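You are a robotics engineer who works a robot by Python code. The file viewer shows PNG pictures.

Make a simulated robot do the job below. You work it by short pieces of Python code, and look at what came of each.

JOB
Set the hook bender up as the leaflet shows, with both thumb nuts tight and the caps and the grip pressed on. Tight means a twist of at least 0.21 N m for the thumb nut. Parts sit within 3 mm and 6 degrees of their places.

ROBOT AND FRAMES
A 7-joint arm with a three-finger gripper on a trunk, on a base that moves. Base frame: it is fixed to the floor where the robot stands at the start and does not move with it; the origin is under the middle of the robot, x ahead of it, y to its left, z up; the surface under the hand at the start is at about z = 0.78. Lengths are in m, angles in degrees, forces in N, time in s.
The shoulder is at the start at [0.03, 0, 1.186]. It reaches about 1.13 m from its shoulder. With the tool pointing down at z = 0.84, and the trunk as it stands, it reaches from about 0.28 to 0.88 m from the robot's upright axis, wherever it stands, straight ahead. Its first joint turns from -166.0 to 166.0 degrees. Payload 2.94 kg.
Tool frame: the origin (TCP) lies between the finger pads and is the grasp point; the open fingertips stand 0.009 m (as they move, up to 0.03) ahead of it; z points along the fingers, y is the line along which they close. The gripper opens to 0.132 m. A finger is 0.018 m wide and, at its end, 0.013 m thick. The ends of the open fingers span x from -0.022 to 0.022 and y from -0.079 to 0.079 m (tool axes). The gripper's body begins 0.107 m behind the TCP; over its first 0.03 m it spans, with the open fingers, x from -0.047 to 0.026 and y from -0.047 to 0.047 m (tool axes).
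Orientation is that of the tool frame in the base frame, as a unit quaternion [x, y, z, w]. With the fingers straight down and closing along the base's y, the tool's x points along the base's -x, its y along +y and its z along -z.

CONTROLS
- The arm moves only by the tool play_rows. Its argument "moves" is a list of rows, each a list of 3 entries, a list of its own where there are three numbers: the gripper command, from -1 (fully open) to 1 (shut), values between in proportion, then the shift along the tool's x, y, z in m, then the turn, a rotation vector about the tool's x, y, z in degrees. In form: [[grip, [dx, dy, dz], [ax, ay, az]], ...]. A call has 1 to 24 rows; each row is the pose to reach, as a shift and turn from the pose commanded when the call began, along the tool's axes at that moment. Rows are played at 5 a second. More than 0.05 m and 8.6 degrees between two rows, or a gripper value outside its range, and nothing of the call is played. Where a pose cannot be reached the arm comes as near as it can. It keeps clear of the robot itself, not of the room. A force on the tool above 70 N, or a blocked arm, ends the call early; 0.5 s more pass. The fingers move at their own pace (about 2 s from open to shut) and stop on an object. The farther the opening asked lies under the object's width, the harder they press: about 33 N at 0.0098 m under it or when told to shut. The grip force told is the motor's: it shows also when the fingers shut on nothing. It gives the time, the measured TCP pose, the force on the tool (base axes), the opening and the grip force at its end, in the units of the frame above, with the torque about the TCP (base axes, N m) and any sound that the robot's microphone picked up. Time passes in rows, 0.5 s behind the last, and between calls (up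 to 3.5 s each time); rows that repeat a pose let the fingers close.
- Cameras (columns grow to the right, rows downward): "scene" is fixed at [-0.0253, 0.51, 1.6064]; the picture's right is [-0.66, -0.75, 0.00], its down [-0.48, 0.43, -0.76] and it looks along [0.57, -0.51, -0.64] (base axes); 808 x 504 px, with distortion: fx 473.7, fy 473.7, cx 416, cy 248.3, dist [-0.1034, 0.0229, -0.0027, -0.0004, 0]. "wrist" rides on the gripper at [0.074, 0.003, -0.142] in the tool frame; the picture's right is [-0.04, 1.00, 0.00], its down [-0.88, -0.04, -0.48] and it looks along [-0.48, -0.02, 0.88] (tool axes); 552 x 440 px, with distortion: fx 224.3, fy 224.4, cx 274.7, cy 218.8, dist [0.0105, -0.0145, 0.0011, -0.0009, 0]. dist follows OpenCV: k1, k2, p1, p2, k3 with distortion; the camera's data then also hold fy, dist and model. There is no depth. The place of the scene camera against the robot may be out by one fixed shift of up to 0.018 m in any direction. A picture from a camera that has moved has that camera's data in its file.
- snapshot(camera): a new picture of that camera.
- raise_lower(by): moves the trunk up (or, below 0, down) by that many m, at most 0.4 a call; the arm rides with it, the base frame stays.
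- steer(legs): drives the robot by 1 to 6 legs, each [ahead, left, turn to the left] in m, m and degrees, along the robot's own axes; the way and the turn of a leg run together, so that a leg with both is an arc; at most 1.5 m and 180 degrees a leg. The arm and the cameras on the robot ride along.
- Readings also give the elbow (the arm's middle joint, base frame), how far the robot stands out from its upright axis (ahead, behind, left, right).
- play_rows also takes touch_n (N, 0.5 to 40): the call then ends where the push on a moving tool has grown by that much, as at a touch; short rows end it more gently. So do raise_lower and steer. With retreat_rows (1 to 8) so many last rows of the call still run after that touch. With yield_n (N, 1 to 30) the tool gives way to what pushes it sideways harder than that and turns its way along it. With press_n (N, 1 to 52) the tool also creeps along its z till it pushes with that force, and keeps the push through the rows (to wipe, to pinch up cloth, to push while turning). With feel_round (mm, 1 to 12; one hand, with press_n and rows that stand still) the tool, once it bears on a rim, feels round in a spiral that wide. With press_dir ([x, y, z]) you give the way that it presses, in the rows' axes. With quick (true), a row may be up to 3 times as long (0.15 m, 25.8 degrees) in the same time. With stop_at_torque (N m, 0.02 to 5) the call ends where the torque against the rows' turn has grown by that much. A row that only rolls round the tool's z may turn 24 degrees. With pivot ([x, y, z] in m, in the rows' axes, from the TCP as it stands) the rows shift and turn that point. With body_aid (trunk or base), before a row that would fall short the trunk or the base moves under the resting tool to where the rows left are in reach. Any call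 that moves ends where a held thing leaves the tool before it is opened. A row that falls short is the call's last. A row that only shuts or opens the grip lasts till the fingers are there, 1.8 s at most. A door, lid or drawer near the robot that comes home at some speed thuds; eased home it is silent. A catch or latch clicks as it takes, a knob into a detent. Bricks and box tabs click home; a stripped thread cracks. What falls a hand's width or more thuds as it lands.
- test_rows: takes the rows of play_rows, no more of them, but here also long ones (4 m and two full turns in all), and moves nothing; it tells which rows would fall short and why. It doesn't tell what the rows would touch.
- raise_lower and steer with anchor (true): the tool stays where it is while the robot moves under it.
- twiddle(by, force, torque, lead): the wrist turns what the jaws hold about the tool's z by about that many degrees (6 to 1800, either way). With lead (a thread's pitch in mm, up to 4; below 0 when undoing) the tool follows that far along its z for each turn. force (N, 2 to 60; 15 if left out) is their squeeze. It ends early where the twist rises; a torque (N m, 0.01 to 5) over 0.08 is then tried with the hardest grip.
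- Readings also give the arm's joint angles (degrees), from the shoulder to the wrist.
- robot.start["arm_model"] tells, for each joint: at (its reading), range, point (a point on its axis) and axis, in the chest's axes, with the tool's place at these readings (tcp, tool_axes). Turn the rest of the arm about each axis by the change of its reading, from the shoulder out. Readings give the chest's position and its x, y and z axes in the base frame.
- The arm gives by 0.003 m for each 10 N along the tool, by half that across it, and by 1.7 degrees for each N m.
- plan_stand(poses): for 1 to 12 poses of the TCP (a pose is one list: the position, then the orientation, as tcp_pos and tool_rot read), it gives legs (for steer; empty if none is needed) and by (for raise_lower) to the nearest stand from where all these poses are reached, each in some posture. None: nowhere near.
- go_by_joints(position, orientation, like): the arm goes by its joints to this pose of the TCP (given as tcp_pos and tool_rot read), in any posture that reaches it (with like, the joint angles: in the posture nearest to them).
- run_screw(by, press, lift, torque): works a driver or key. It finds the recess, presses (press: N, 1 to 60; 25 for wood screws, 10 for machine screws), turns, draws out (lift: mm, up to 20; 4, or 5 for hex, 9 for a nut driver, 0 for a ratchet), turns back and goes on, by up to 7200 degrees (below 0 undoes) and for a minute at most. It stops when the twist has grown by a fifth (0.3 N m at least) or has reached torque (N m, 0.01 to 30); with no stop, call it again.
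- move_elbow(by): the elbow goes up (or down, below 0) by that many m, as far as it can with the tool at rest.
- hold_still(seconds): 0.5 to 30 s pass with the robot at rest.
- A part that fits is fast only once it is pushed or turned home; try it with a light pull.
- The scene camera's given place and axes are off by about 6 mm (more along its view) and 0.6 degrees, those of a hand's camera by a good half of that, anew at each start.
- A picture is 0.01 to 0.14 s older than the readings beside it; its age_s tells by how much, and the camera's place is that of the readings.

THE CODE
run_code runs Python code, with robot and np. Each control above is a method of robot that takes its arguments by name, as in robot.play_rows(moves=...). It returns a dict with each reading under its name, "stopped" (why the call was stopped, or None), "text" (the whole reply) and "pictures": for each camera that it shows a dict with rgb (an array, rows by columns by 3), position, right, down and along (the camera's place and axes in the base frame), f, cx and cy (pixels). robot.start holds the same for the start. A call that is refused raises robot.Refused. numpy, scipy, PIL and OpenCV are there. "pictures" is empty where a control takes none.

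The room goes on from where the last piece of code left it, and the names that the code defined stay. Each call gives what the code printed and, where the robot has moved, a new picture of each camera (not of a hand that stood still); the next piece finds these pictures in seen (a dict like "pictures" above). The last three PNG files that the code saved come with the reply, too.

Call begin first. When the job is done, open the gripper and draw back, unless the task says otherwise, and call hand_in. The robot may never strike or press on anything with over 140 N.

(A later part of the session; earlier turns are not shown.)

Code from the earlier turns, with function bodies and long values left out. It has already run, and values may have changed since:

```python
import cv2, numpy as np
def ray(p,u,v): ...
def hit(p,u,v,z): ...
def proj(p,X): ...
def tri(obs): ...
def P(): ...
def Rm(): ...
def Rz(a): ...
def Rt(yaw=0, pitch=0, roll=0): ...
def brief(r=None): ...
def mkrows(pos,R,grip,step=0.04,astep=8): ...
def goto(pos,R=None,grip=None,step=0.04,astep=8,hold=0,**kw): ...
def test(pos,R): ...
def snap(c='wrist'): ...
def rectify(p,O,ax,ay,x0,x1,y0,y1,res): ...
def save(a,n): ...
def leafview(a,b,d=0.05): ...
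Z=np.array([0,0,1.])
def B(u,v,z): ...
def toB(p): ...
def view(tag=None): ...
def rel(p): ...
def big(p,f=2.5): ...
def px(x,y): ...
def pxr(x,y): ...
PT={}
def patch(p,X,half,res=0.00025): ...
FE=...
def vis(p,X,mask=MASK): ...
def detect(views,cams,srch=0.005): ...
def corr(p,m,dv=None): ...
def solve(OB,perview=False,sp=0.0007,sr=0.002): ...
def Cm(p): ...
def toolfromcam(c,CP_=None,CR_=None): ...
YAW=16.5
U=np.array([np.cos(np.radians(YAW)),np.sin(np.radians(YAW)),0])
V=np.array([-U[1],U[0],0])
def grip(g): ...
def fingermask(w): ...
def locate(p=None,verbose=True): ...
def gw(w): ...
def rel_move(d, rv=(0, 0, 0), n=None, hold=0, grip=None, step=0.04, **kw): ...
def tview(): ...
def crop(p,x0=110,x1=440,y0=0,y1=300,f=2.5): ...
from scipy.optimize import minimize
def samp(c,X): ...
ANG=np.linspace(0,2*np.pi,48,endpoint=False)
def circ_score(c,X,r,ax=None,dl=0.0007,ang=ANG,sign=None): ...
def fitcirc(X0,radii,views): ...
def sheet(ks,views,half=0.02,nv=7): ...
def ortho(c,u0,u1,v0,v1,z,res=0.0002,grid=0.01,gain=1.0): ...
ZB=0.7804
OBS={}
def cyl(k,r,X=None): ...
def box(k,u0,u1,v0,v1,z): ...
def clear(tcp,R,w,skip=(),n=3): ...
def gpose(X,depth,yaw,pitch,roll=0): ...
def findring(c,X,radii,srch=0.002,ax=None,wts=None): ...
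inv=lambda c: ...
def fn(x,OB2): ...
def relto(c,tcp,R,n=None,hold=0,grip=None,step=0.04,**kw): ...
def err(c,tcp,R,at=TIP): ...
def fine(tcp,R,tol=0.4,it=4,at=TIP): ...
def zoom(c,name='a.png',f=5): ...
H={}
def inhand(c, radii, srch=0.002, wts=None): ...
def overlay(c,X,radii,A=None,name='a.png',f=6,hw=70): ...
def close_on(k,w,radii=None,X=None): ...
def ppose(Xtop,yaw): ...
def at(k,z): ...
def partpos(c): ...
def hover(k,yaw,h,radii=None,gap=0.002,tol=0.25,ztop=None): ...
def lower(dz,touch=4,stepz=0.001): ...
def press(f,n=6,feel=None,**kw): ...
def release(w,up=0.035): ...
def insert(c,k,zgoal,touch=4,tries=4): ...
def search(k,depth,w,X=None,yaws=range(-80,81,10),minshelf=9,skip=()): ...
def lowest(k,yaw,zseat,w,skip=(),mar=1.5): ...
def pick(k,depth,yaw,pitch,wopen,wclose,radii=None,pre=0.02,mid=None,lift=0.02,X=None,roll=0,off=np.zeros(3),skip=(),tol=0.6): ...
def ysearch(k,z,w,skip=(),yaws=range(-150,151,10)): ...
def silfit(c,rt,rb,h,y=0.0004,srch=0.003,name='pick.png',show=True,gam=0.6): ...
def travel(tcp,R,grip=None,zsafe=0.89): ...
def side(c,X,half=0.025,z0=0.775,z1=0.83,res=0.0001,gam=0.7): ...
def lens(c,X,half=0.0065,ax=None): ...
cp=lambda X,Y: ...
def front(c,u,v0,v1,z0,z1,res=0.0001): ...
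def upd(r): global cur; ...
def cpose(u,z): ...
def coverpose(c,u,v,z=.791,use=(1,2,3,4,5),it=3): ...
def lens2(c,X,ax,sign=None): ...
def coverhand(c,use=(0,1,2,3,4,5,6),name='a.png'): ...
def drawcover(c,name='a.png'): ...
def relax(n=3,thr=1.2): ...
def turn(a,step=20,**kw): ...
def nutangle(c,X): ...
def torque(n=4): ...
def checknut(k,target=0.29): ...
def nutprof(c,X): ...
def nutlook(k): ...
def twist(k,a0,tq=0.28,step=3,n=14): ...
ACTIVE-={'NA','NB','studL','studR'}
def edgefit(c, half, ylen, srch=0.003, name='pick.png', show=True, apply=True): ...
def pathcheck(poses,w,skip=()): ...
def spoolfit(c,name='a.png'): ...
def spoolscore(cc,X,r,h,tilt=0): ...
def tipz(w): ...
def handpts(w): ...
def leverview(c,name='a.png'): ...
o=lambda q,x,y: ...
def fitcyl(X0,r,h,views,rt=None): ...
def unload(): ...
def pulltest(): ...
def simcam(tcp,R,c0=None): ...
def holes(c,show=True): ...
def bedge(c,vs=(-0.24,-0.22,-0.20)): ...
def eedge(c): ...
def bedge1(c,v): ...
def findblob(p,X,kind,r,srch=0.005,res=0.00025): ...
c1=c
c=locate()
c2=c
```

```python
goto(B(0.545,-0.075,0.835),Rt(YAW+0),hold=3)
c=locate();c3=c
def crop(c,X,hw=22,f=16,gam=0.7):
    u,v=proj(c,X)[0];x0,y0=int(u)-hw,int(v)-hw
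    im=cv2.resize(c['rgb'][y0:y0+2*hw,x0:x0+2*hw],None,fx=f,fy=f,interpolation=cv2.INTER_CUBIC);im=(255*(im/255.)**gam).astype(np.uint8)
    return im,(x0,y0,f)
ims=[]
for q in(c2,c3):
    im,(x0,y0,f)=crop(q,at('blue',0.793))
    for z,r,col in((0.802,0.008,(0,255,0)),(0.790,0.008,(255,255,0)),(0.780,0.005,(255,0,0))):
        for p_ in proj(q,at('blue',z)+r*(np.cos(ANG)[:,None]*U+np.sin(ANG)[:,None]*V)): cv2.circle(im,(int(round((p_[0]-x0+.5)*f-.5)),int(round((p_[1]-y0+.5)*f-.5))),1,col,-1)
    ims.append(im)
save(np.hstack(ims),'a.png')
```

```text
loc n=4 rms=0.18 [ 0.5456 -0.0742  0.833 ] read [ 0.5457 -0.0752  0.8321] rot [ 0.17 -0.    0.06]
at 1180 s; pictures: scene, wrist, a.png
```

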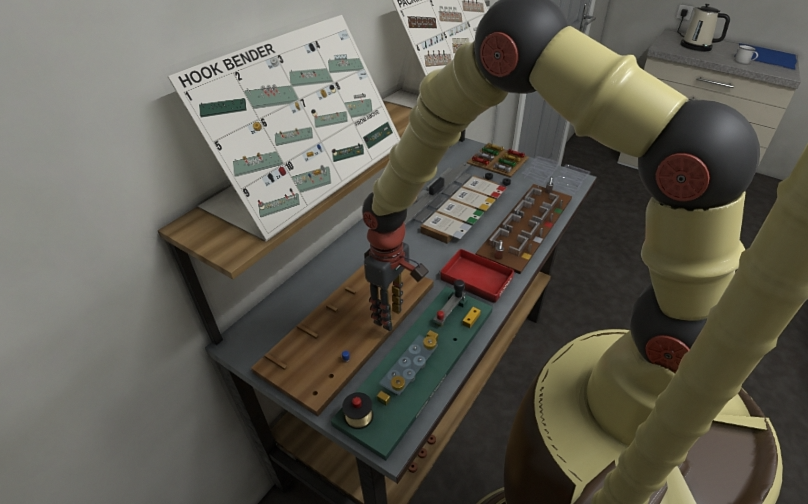

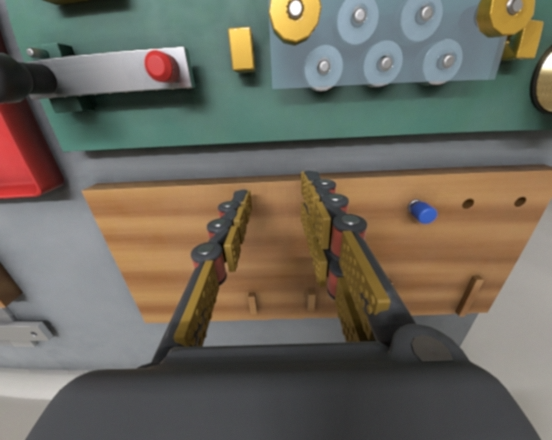

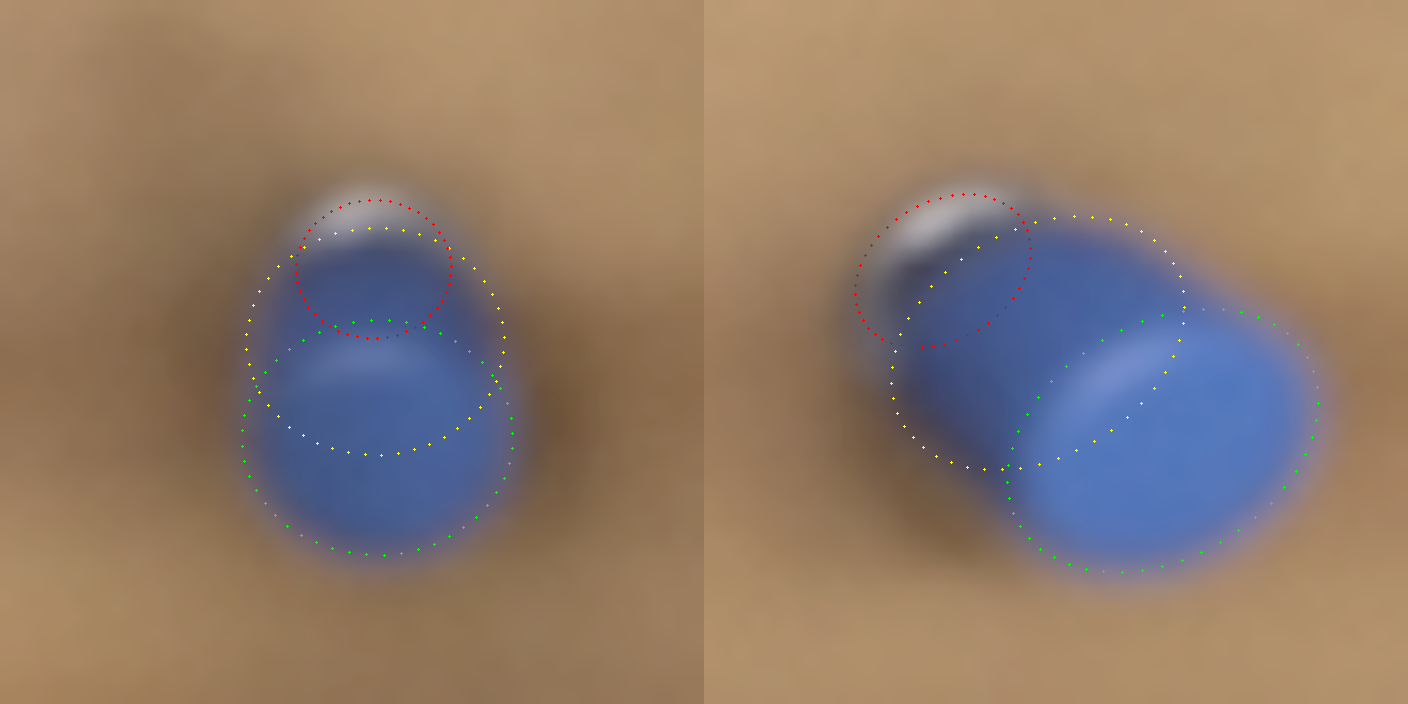

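```python
PT['Y1']=B(0.3991,-0.1737,0.7967);PT['Y2']=B(0.399,-0.2039,0.7967);ACTIVE|={'Y1','Y2'}
PT['blue']=B(0.5688,0.0557,0.8025)
c=pick('blue',0.0125,0,0,0.034,0.004,lift=0.008)
```

```text
blue ([(72.9, 'spool_'), (78.8, 'cover_'), (82.9, 'RC_')], 'floor', 9.6, 'shelf', 51.2)
  n 2 err mm [-1.33  1.54  2.47] deg [0.41 0.07 0.38]
  n 2 err mm [ 0.21 -0.18 -0.37] deg [ 0.29  0.21 -0.16]
  n 1 err mm [-0.24 -0.22 -0.4 ] deg [-0.01 -0.25 -0.15]
  at grasp (array([-0.2411,  0.3969, -0.3795]), array([-0.1988, -0.0207,  0.4059]))
t 1189.3 p [0.528, 0.2144, 0.8196] F [-0.2, -0.7, -0.2] T [0.01, 0.0, -0.02] w 0.0147 gf 29.3 stop None
loc n=1 rms=0.02 [0.5678 0.0556 0.8194] read [0.5671 0.0556 0.8196] rot [ 0.23  0.11 -0.41]
  expected mm [-0.99  0.17 16.89]
t 1190.7 p [0.5299, 0.2151, 0.8279] F [-0.4, -0.2, 0.5] T [-0.01, -0.01, 0.0] w 0.0147 gf 29.1 stop None
at 1191 s; pictures: scene, wrist, pick.png
```

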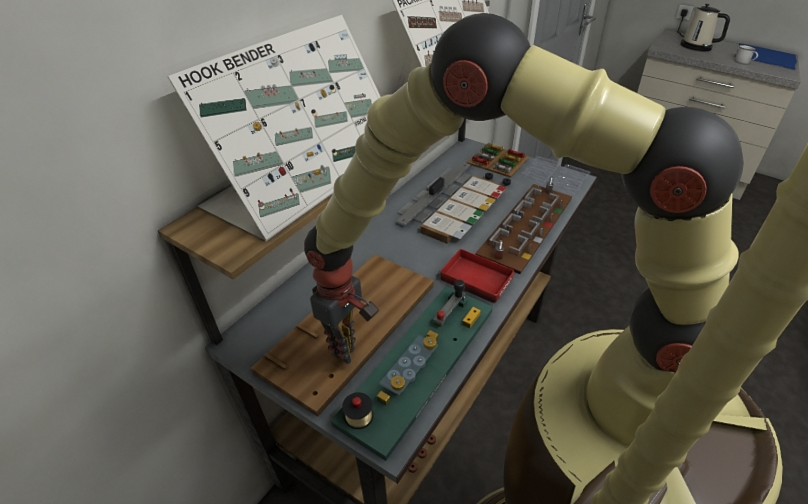

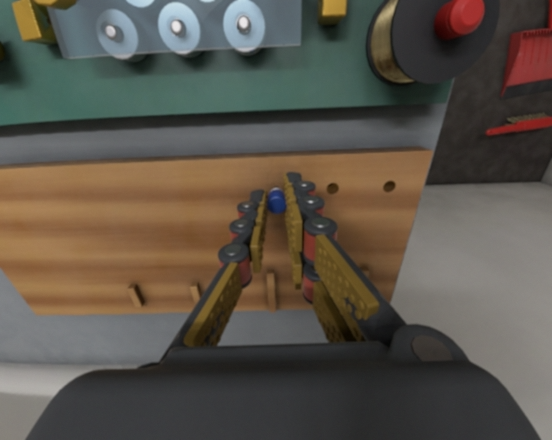

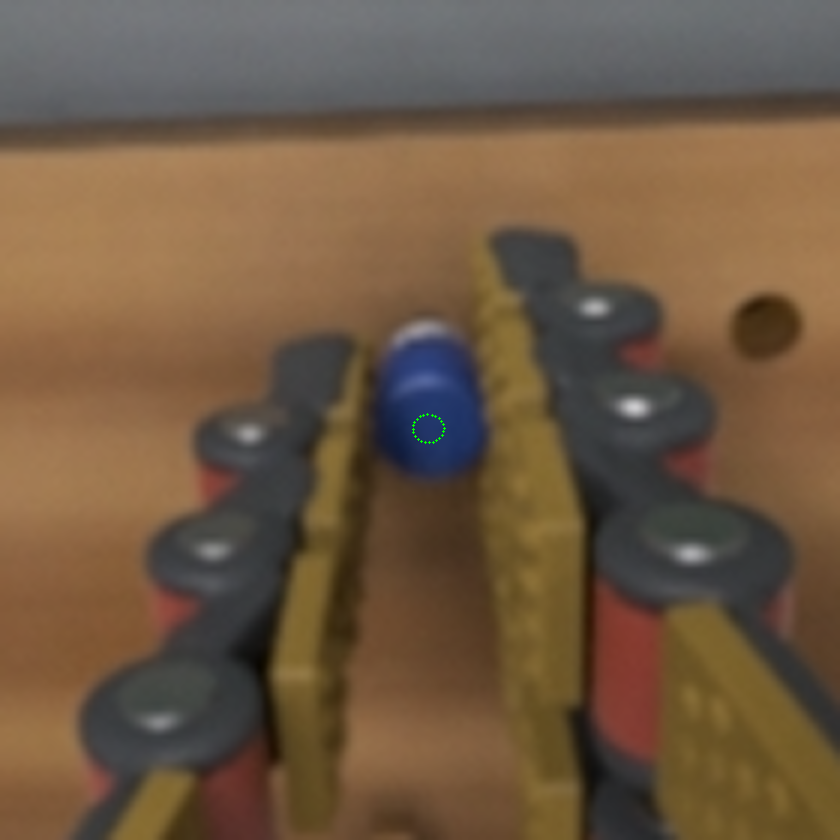

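```python
r=rel_move(Z*0.026,n=8,hold=2,touch_n=6);brief()
c=locate()
def pinfit(c,show=True,apply=True):
    A=c['R']@H['R'];ax=A[:,2];xh=c['R'][:,0]-ax*(ax@c['R'][:,0]);xh/=np.linalg.norm(xh);yh=np.cross(xh,ax)*np.sign(np.cross(xh,ax)@c['R'][:,1])
    X0=c['t']+c['R']@H['p']
    far=np.radians(np.linspace(120,240,21));near=np.radians(np.linspace(-55,55,21))
    out=[]
    for h,r,an in((0,.008,far),(.0125,.008,near),(.0225,.006,near)):
        f=lambda x:-circ_score(c,X0+(x[0]*xh+x[1]*yh)*1e-3-h*ax,r,(xh,yh),ang=an)
        g=np.arange(-1.5,1.6,.5);x0=np.array(min(((i,j) for i in g for j in g),key=f))
        q=minimize(f,x0,method='Nelder-Mead',options=dict(initial_simplex=np.vstack([x0,x0+np.eye(2)*.3])));out.append(q.x);print('  ring h',h,np.round(q.x,2),round(-q.fun,1))
    im,(x0,y0,f)=crop(c,X0-0.02*ax,hw=26,f=16)
    for h,r,an,col in((0,.008,ANG,(0,255,0)),(.0125,.008,near,(255,255,0)),(.0225,.006,near,(255,0,0)),(.0385,.004,near,(0,255,255))):
        for p_ in proj(c,X0-h*ax+r*(np.cos(an)[:,None]*xh+np.sin(an)[:,None]*yh)): cv2.circle(im,(int(round((p_[0]-x0+.5)*f-.5)),int(round((p_[1]-y0+.5)*f-.5))),2,col,-1)
    save(im,'pick.png');return np.array(out)
pinfit(c)
s=seen['scene'] if False else robot.snapshot(camera='scene')['pictures']['scene']
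u,v=proj(s,c['t'])[0] if False else (345,345)
save(cv2.resize(s['rgb'][305:385,305:385],None,fx=10,fy=10,interpolation=cv2.INTER_CUBIC),'a.png')
```

```text
t 1192.9 p [0.5287, 0.2141, 0.8524] F [0.5, -0.1, -0.6] T [0.01, 0.0, -0.02] w 0.0147 gf 29.4 stop None
loc n=2 rms=0.10 [0.5686 0.0553 0.8527] read [0.5677 0.0551 0.8524] rot [ 0.12  0.08 -0.31]
  ring h 0 [0.92 0.74] 6.7
  ring h 0.0125 [0.23 0.49] 7.4
  ring h 0.0225 [-1.46  0.46] 7.4
at 1193 s; pictures: scene, wrist, pick.png, a.png
```

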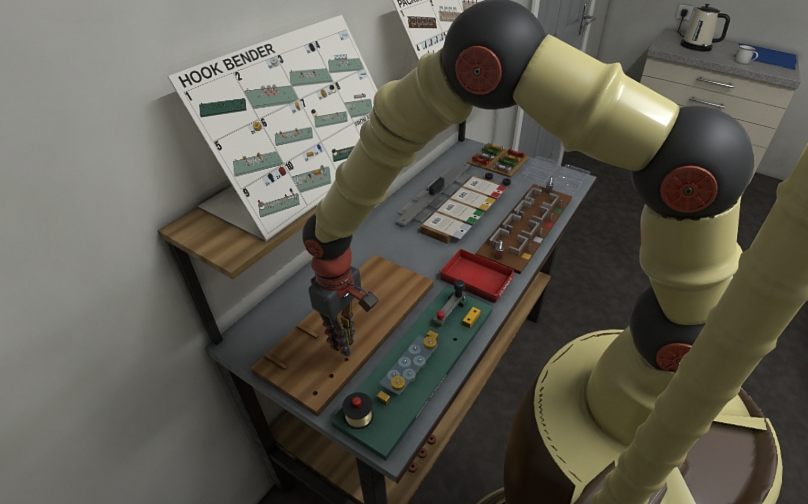

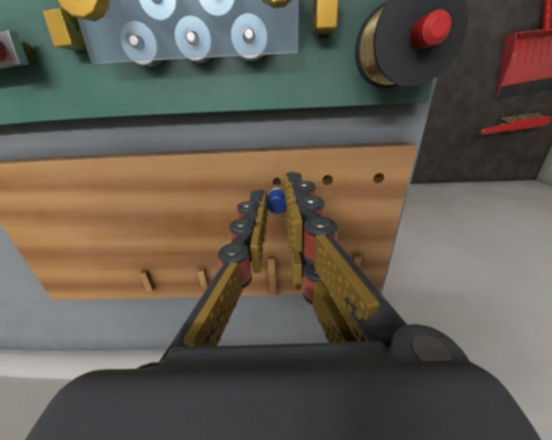

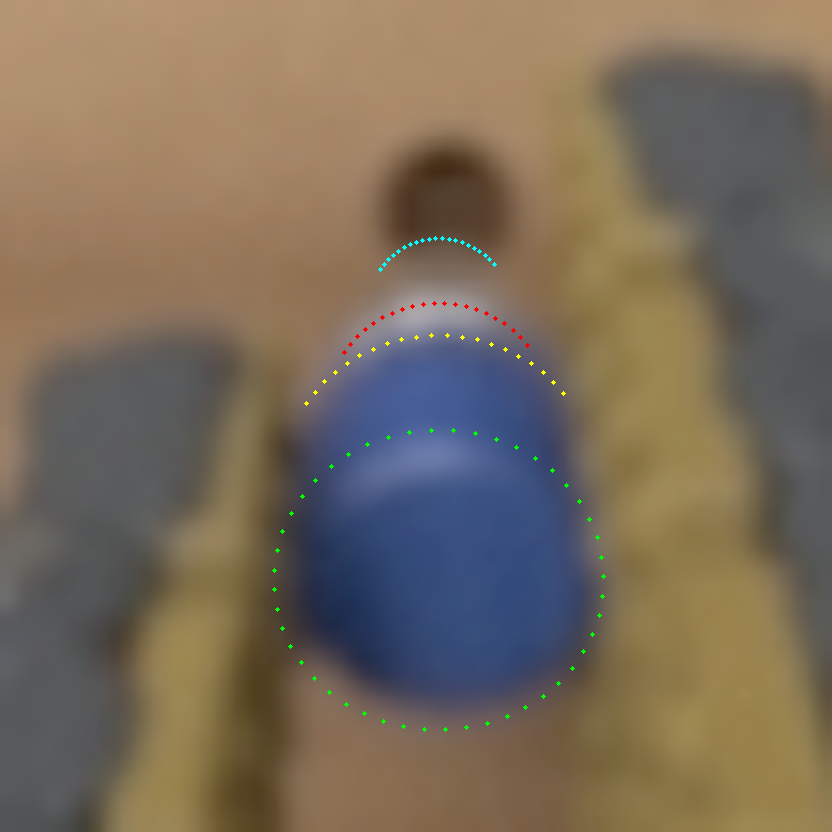

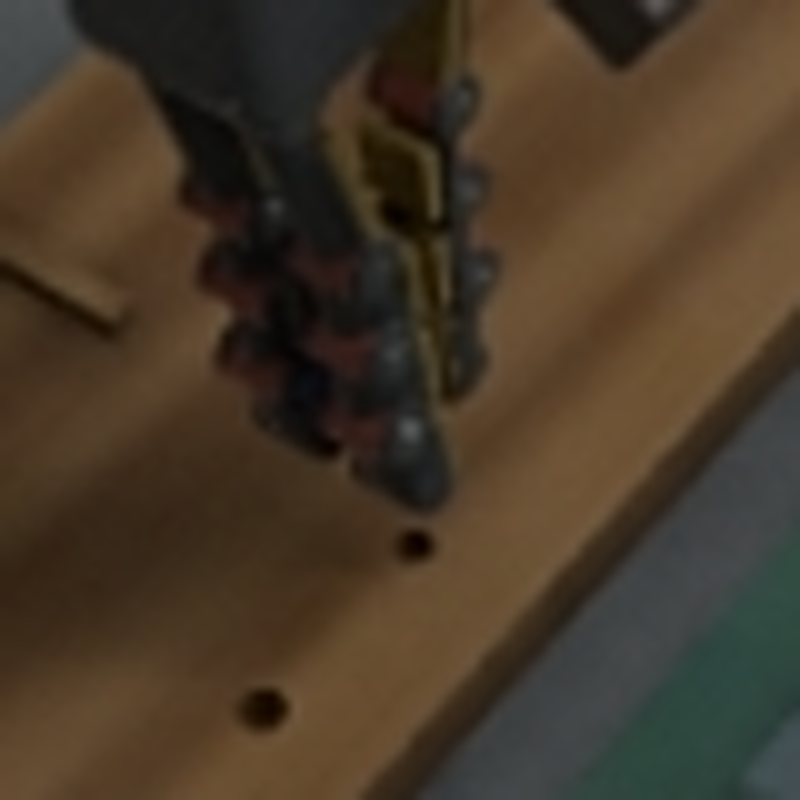

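```python
X,sc=findblob(c,at('blue',0.780),'dark',0.004,0.003);print('tray hole',toB(X),sc)
H['p']=H['p']+np.array([0.00055,0.00035,0]);print(H['p'])
tcp,R=ppose(at('hole',ZB+0.0385+0.028),30)
travel(tcp,R,zsafe=0.905);brief()
c=locate();print(partpos(c))
for k in ['hole','Y1','Y2','corner','r2']:
    X,sc=findblob(c,PT[k],*FE[k],0.003);print(k,None if X is None else np.round((toB(X)-toB(PT[k]))*1e3,2),sc)
def pinfit(c,L=.0385,rs=.004):
    A=c['R']@H['R'];ax=A[:,2];xh=c['R'][:,0]-ax*(ax@c['R'][:,0]);xh/=np.linalg.norm(xh);yh=np.cross(xh,ax)*np.sign(np.cross(xh,ax)@c['R'][:,1])
    X0=c['t']+c['R']@H['p']
    far=np.radians(np.linspace(120,240,21));near=np.radians(np.linspace(-55,55,21))
    out=[]
    for h,r,an in((0,.0075,far),(.0125,.0075,near),(L,rs,near)):
        f=lambda x:-circ_score(c,X0+(x[0]*xh+x[1]*yh)*1e-3-h*ax,r,(xh,yh),ang=an)
        g=np.arange(-1.,1.1,.5);x0=np.array(min(((i,j) for i in g for j in g),key=f))
        q=minimize(f,x0,method='Nelder-Mead',options=dict(initial_simplex=np.vstack([x0,x0+np.eye(2)*.3])));out.append(q.x);print('  ring h',h,np.round(q.x,2),round(-q.fun,1))
    im,(x0,y0,f)=crop(c,X0-0.02*ax,hw=26,f=16);im0=im.copy()
    for h,r,an,col in((0,.0075,ANG,(0,255,0)),(.0125,.0075,near,(255,255,0)),(.0225,.006,near,(255,0,0)),(L,rs,near,(0,255,255))):
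        for p_ in proj(c,X0-h*ax+r*(np.cos(an)[:,None]*xh+np.sin(an)[:,None]*yh)): cv2.circle(im,(int(round((p_[0]-x0+.5)*f-.5)),int(round((p_[1]-y0+.5)*f-.5))),2,col,-1)
    save(np.hstack([im0,im]),'pick.png');return np.array(out)
pinfit(c)
```

```text
tray hole [0.5694 0.056  0.78  ] 0.90377736
[-0.0004  0.0005  0.0169]
t 1198.1 p [0.4211, -0.0, 0.8624] F [0.6, 0.6, -0.5] T [-0.01, 0.02, 0.04] w 0.0147 gf 29.2 stop None
loc n=3 rms=0.17 [ 0.4039 -0.1186  0.8628] read [ 0.4038 -0.1196  0.8624] rot [  0.12  -0.17 -30.3 ]
[ 0.4041 -0.1179  0.8459]
hole [-0.07  0.28  0.  ] 0.96899235
Y1 [-0.01 -0.24  0.  ] 0.91669375
Y2 [ 0.06 -0.01  0.  ] 0.93500847
corner [-2.65  1.4   0.  ] 1
r2 [-0.35 -0.24  0.  ] 0.781534
  ring h 0 [-0.52 -0.06] 5.7
  ring h 0.0125 [ 0.14 -0.21] 6.6
  ring h 0.0385 [-3.47 -0.13] 7.0
at 1198 s; pictures: scene, wrist, pick.png
```

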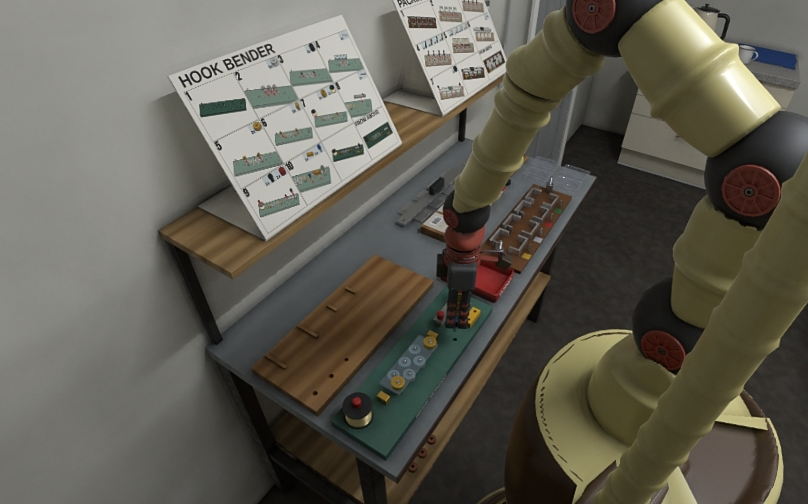

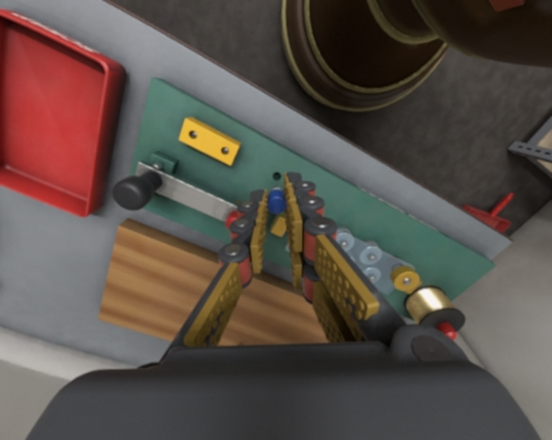

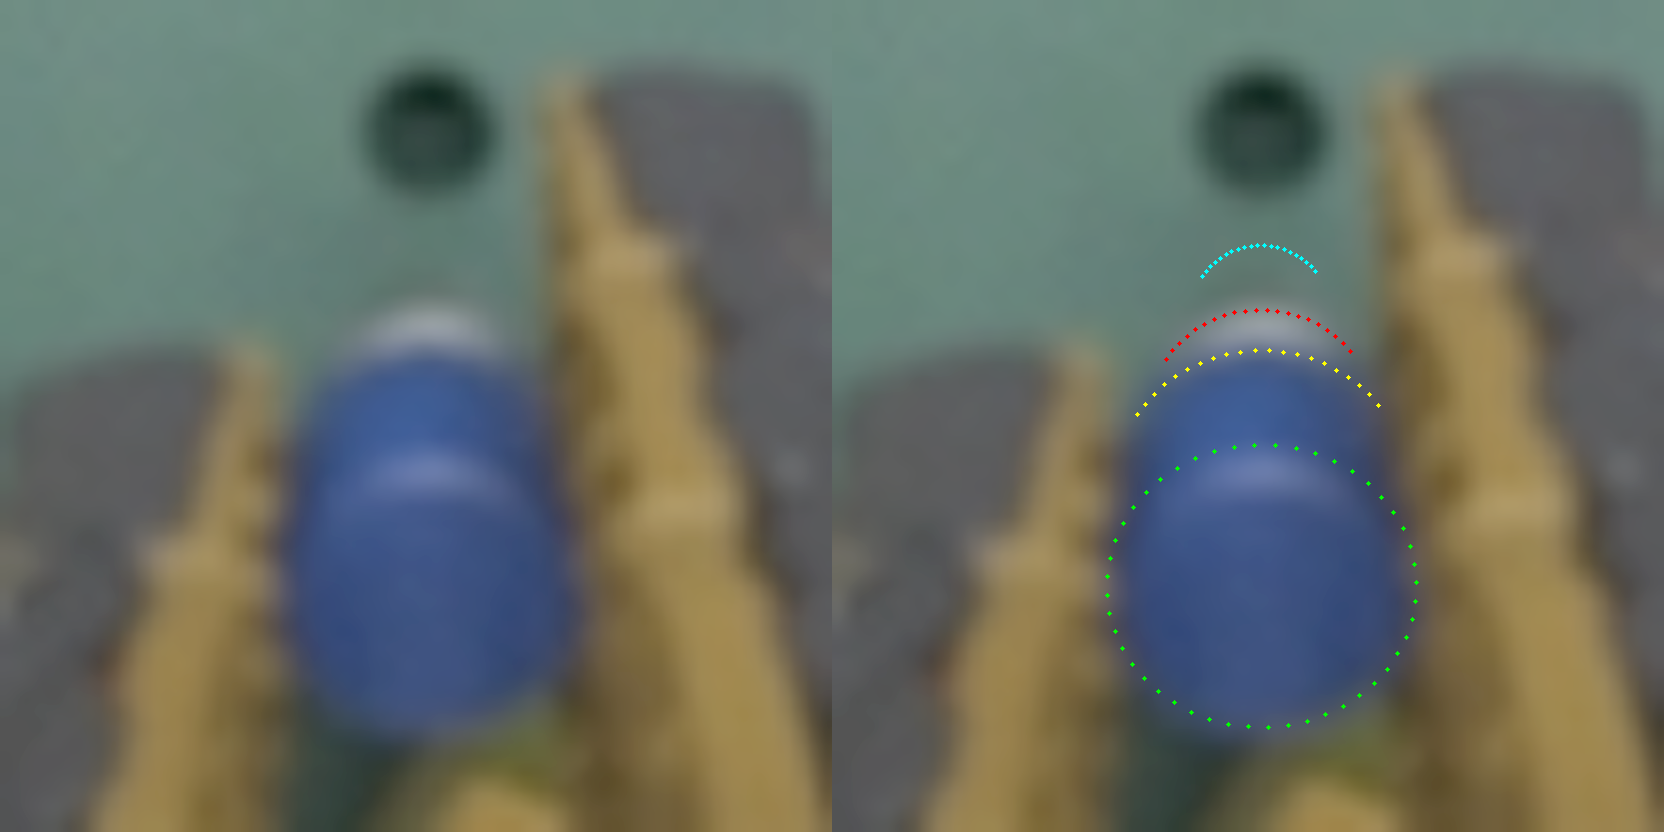

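```python
ACTIVE.discard('corner')
H['p']=H['p']+np.array([-0.00015,-0.00012,0])
tcp,R=ppose(at('hole',ZB+0.0385+0.016),30);relto(c,tcp,R,n=4,hold=3,touch_n=4)
c=locate()
for k in ['hole','Y1','Y2']:
    X,sc=findblob(c,PT[k],*FE[k],0.003);print(k,None if X is None else np.round((toB(X)-toB(PT[k]))*1e3,2),sc)
ACTIVE.discard('hole')
tcp,R=ppose(at('hole',ZB+0.0385+0.003),30);relto(c,tcp,R,n=5,hold=3,touch_n=4);brief()
c=fine(tcp,R,tol=0.25,it=5,at=H['p'][2]+0.036)
print(partpos(c));pinfit(c)
```

```text
loc n=3 rms=0.22 [ 0.4007 -0.1191  0.853 ] read [ 0.4001 -0.119   0.8524] rot [  0.22  -0.26 -30.25]
hole [-0.39  0.35  0.  ] 0.8754754
Y1 [ 0.06 -0.05  0.  ] 0.93938714
Y2 [ 0.07 -0.04  0.  ] 0.94113547
t 1201.5 p [0.4212, -0.0019, 0.8401] F [-0.2, -0.6, -0.6] T [0.0, 0.01, 0.01] w 0.0147 gf 28.7 stop None
  n 2 err mm [-0.52 -0.87  1.09] deg [-0.25  0.28 -0.08]
  n 2 err mm [-0.31 -0.07 -1.11] deg [0.09 0.11 0.35]
  n 2 err mm [-0.23  0.41  0.07] deg [-0.32 -0.18  0.  ]
  n 2 err mm [-0.4  -0.49  0.89] deg [ 0.38 -0.14 -0.03]
  n 2 err mm [-0.11  0.52 -0.66] deg [-0.04  0.27 -0.18]
  n 2 err mm [ 0.46 -1.01 -0.47] deg [-0.13 -0.3  -0.11]
[ 0.4027 -0.1197  0.8214]
  ring h 0 [-0.43  0.07] 5.8
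  ring h 0.0125 [0.27 0.18] 6.7
  ring h 0.0385 [1.17 1.57] 7.0
at 1206 s; pictures: scene, wrist, pick.png
```

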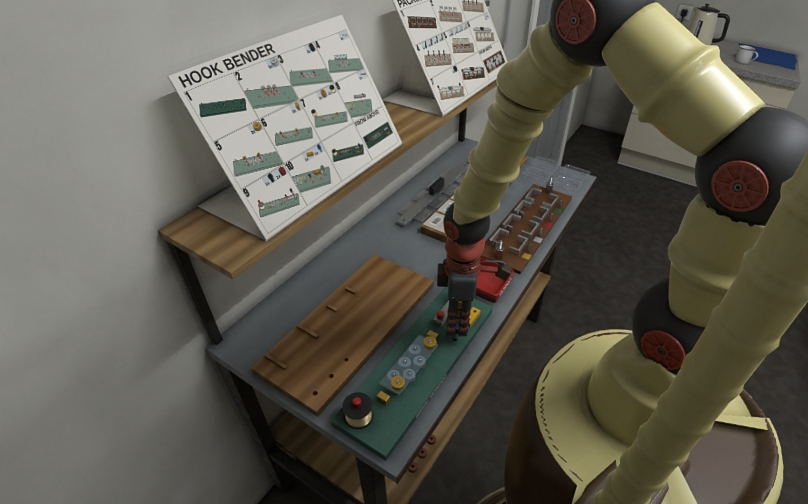

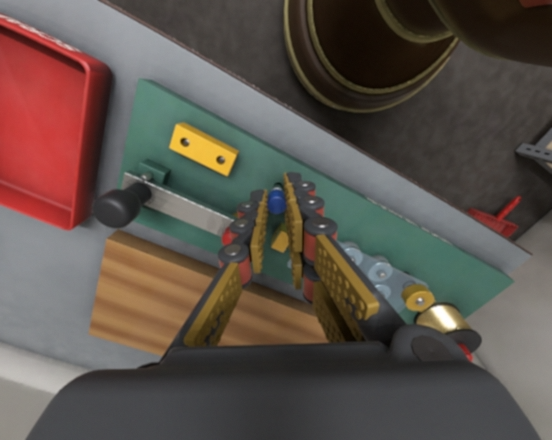

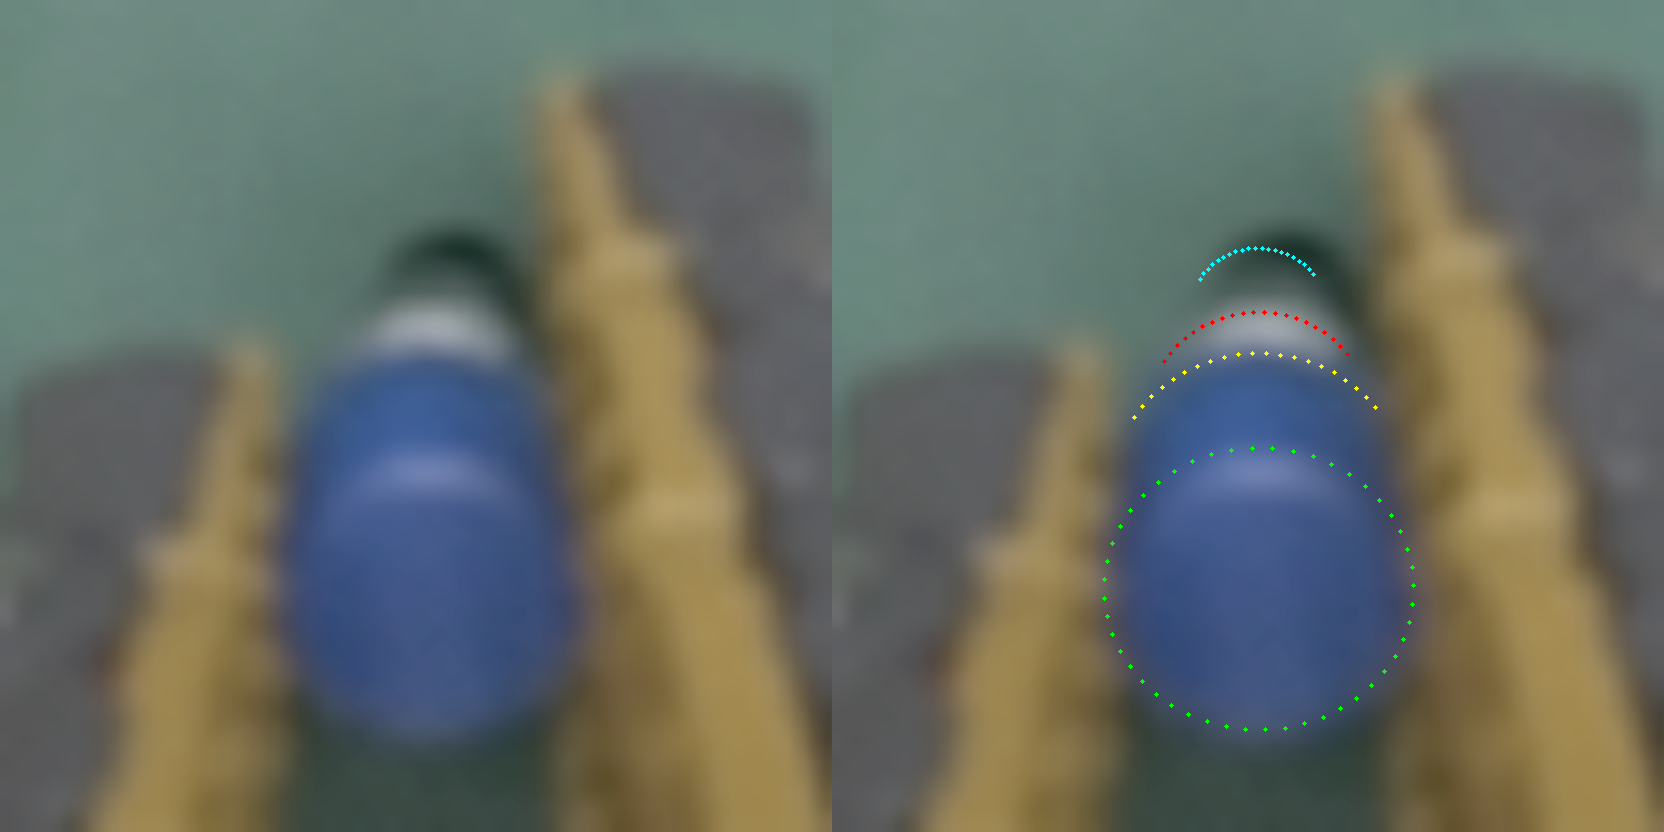

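```python
PT['hole']=PT['hole']+B(-0.0002,0.0003,0)
tcp,R=ppose(at('hole',ZB+0.0385+0.001),30)
relto(c,tcp,R,hold=3)
c=fine(tcp,R,tol=0.3,it=8,at=H['p'][2]+0.036)
print(partpos(c));pinfit(c);brief()
```

```text
n 2 err mm [-0.05 -0.26  0.32] deg [ 0.22  0.07 -0.09]
[ 0.4021 -0.119   0.8202]
  ring h 0 [-0.37  0.06] 5.9
  ring h 0.0125 [0.26 0.15] 6.8
  ring h 0.0385 [0.81 0.21] 6.5
t 1206.9 p [0.4198, -0.0007, 0.8363] F [0.1, 0.5, -1.1] T [0.01, -0.02, 0.01] w 0.0147 gf 29.3 stop None
at 1207 s; pictures: scene, wrist, pick.png
```

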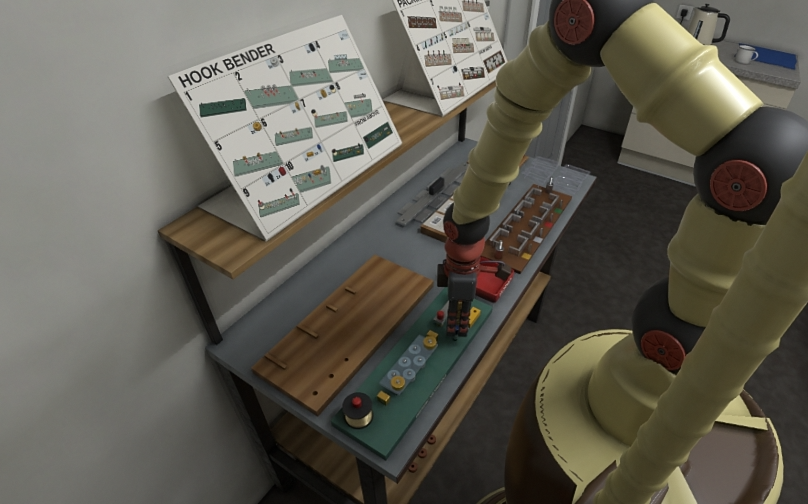

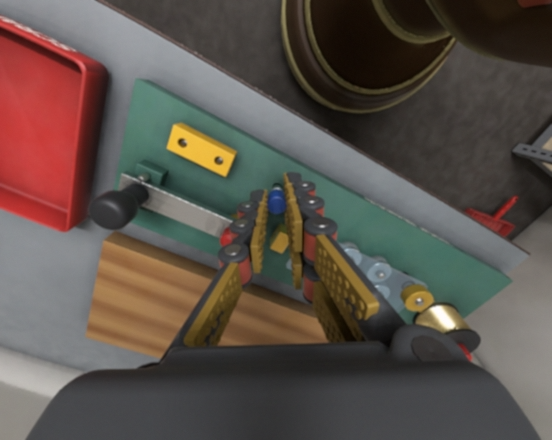

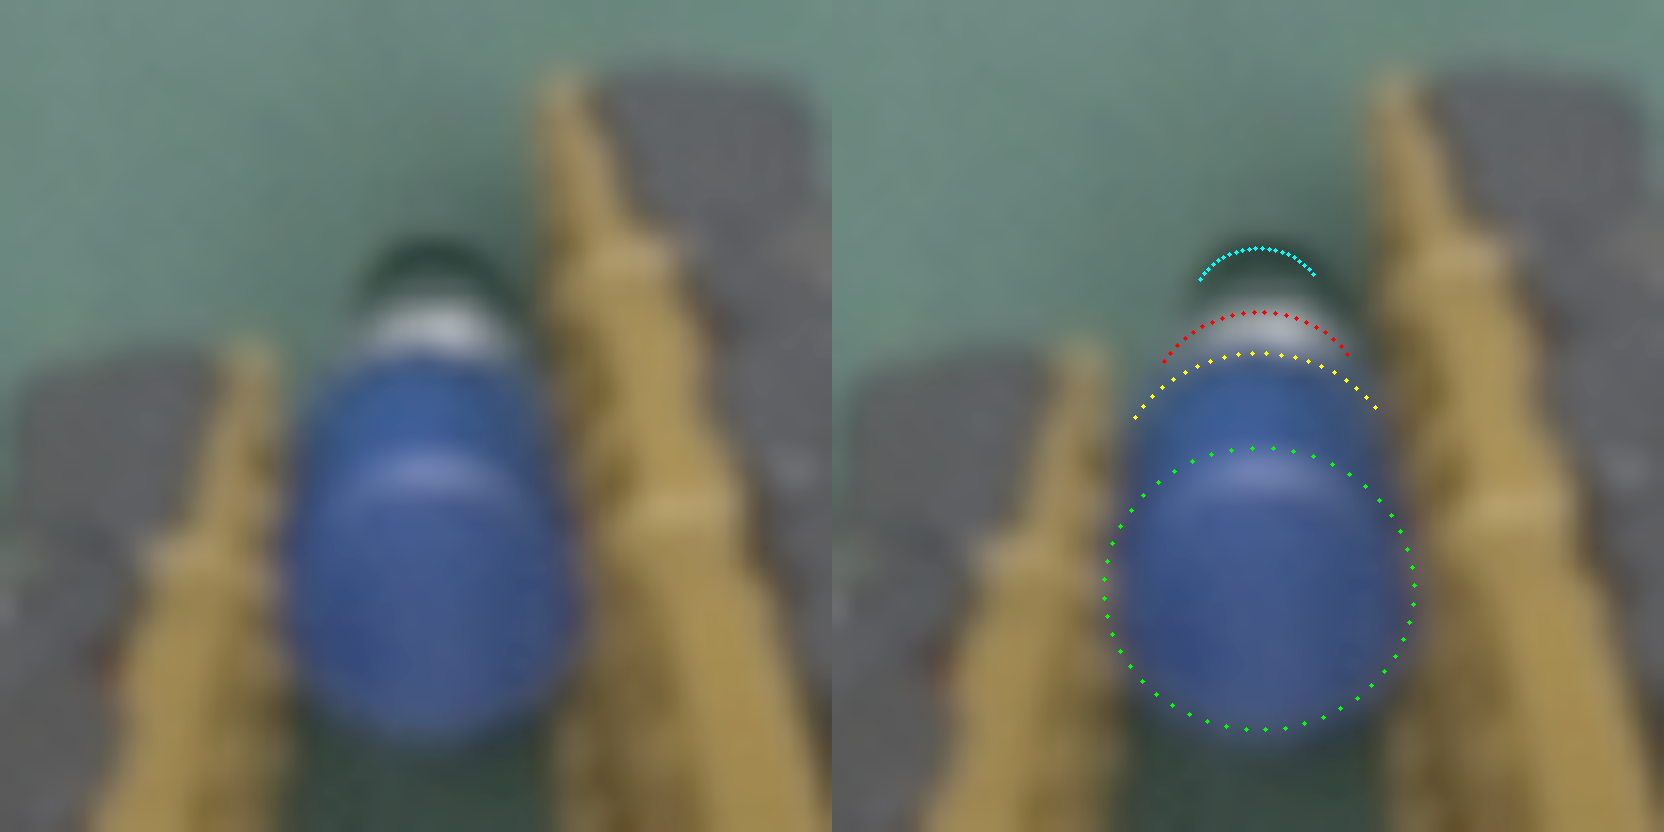

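```python
c=insert(c,'hole',0.8029,touch=3,tries=1)
pinfit(c)
```

```text
t 1210.9 p [0.4198, 0.0007, 0.8196] F [1.1, -2.5, 1.6] T [-0.12, -0.04, -0.02] w 0.0147 gf 28.7 stop None
  part top [ 0.4028 -0.1181  0.803 ] n 2
  ring h 0 [-0.34  0.07] 6.0
  ring h 0.0125 [ 0.12 -0.13] 7.1
  ring h 0.0385 [-3.34  0.45] 9.2
at 1211 s; pictures: scene, wrist, pick.png
```

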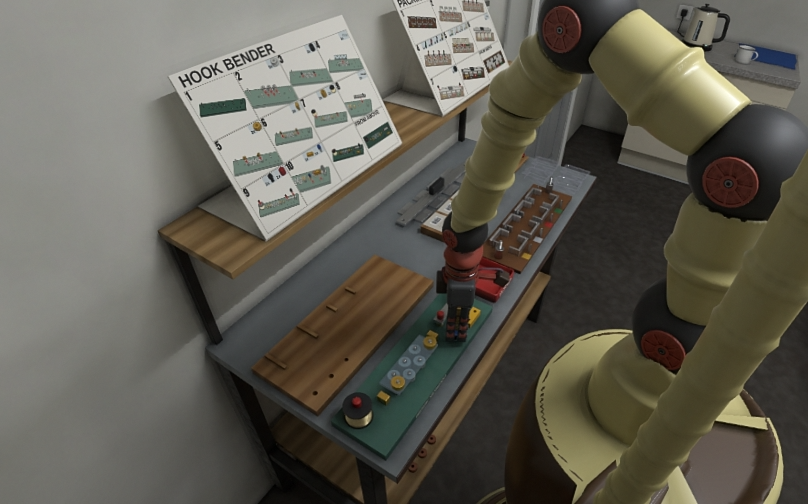

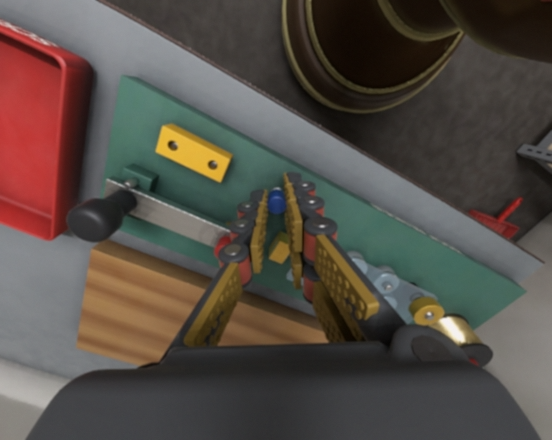

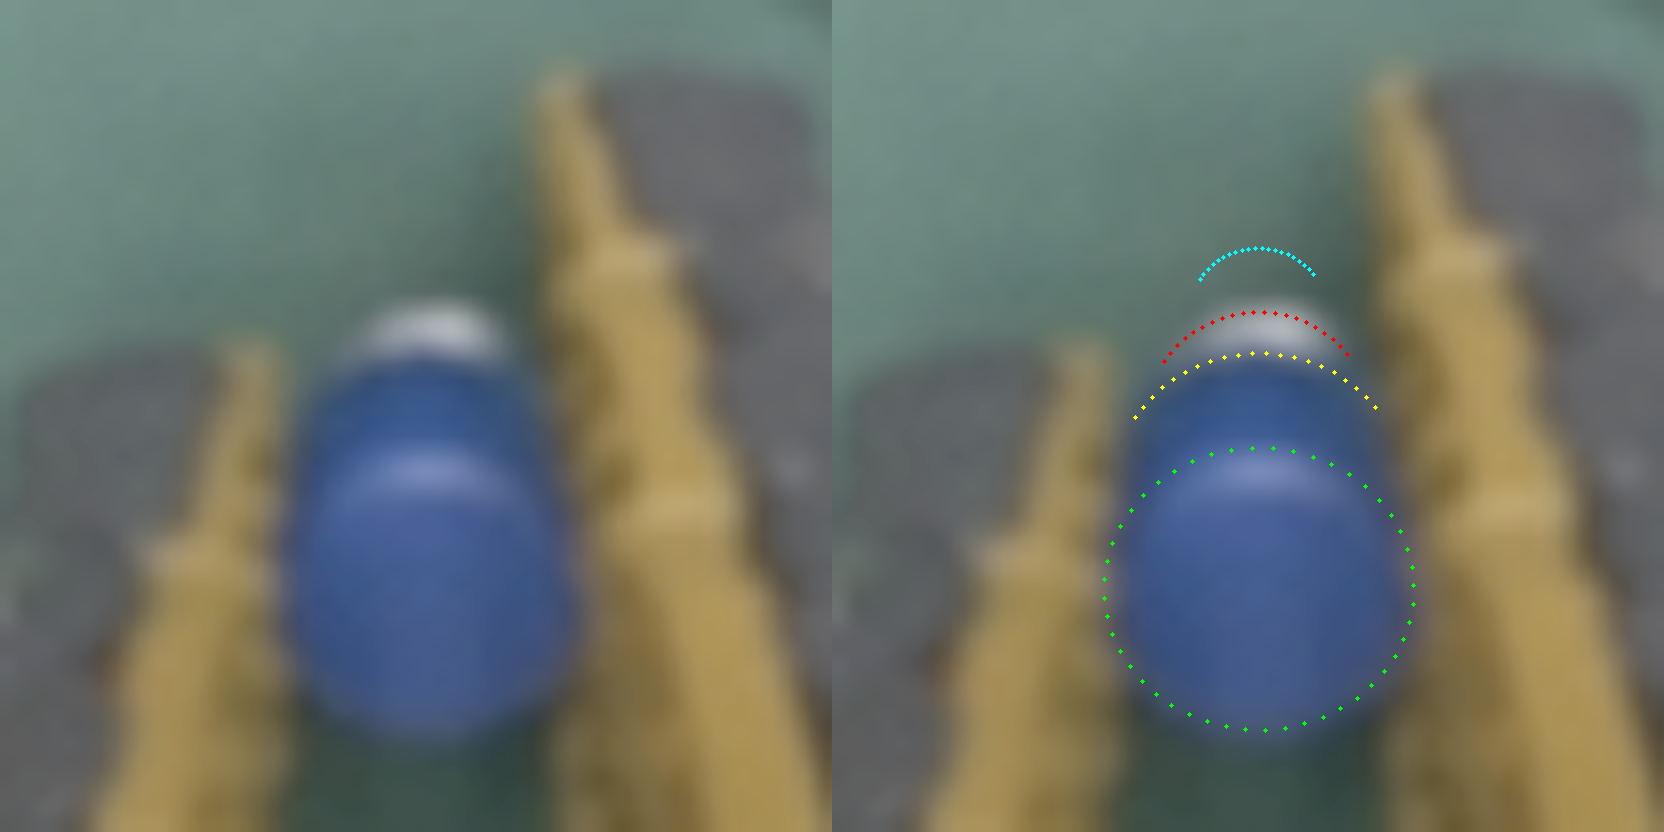

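```python
rel_move(B(-0.0003,-0.0005,0),hold=1)
c=press(7)
unload()
release(0.028,up=0.03)
rel_move(0.06*Z,n=3,hold=2);brief()
c=locate();zoom(c)
```

```text
t 1212.9 p [0.4181, 0.0014, 0.819] F [-0.8, -1.5, 6.5] T [-0.03, 0.04, 0.0] w 0.0147 gf 29.0 stop None
  part top [ 0.4021 -0.118   0.8027] n 2 tilt [ 0.2 -0.  30. ]
  F [-0.86 -1.7   7.01] z 0.819
  F [0.05 0.76 3.57] z 0.819
  F [ 0.53 -0.93  1.39] z 0.8191
t 1219.1 p [0.4194, -0.0001, 0.8479] F [0.1, -0.2, -0.1] T [-0.02, 0.01, -0.01] w 0.0283 gf 0.0 stop None
t 1220.6 p [0.4193, 0.0011, 0.9092] F [-0.5, -0.1, 0.0] T [-0.02, -0.02, -0.01] w 0.0283 gf 0.0 stop None
loc n=2 rms=0.09 [ 0.4023 -0.1179  0.9093] read [ 0.4023 -0.118   0.9092] rot [  0.21  -0.02 -30.56]
at 1221 s; pictures: scene, wrist, a.png
```

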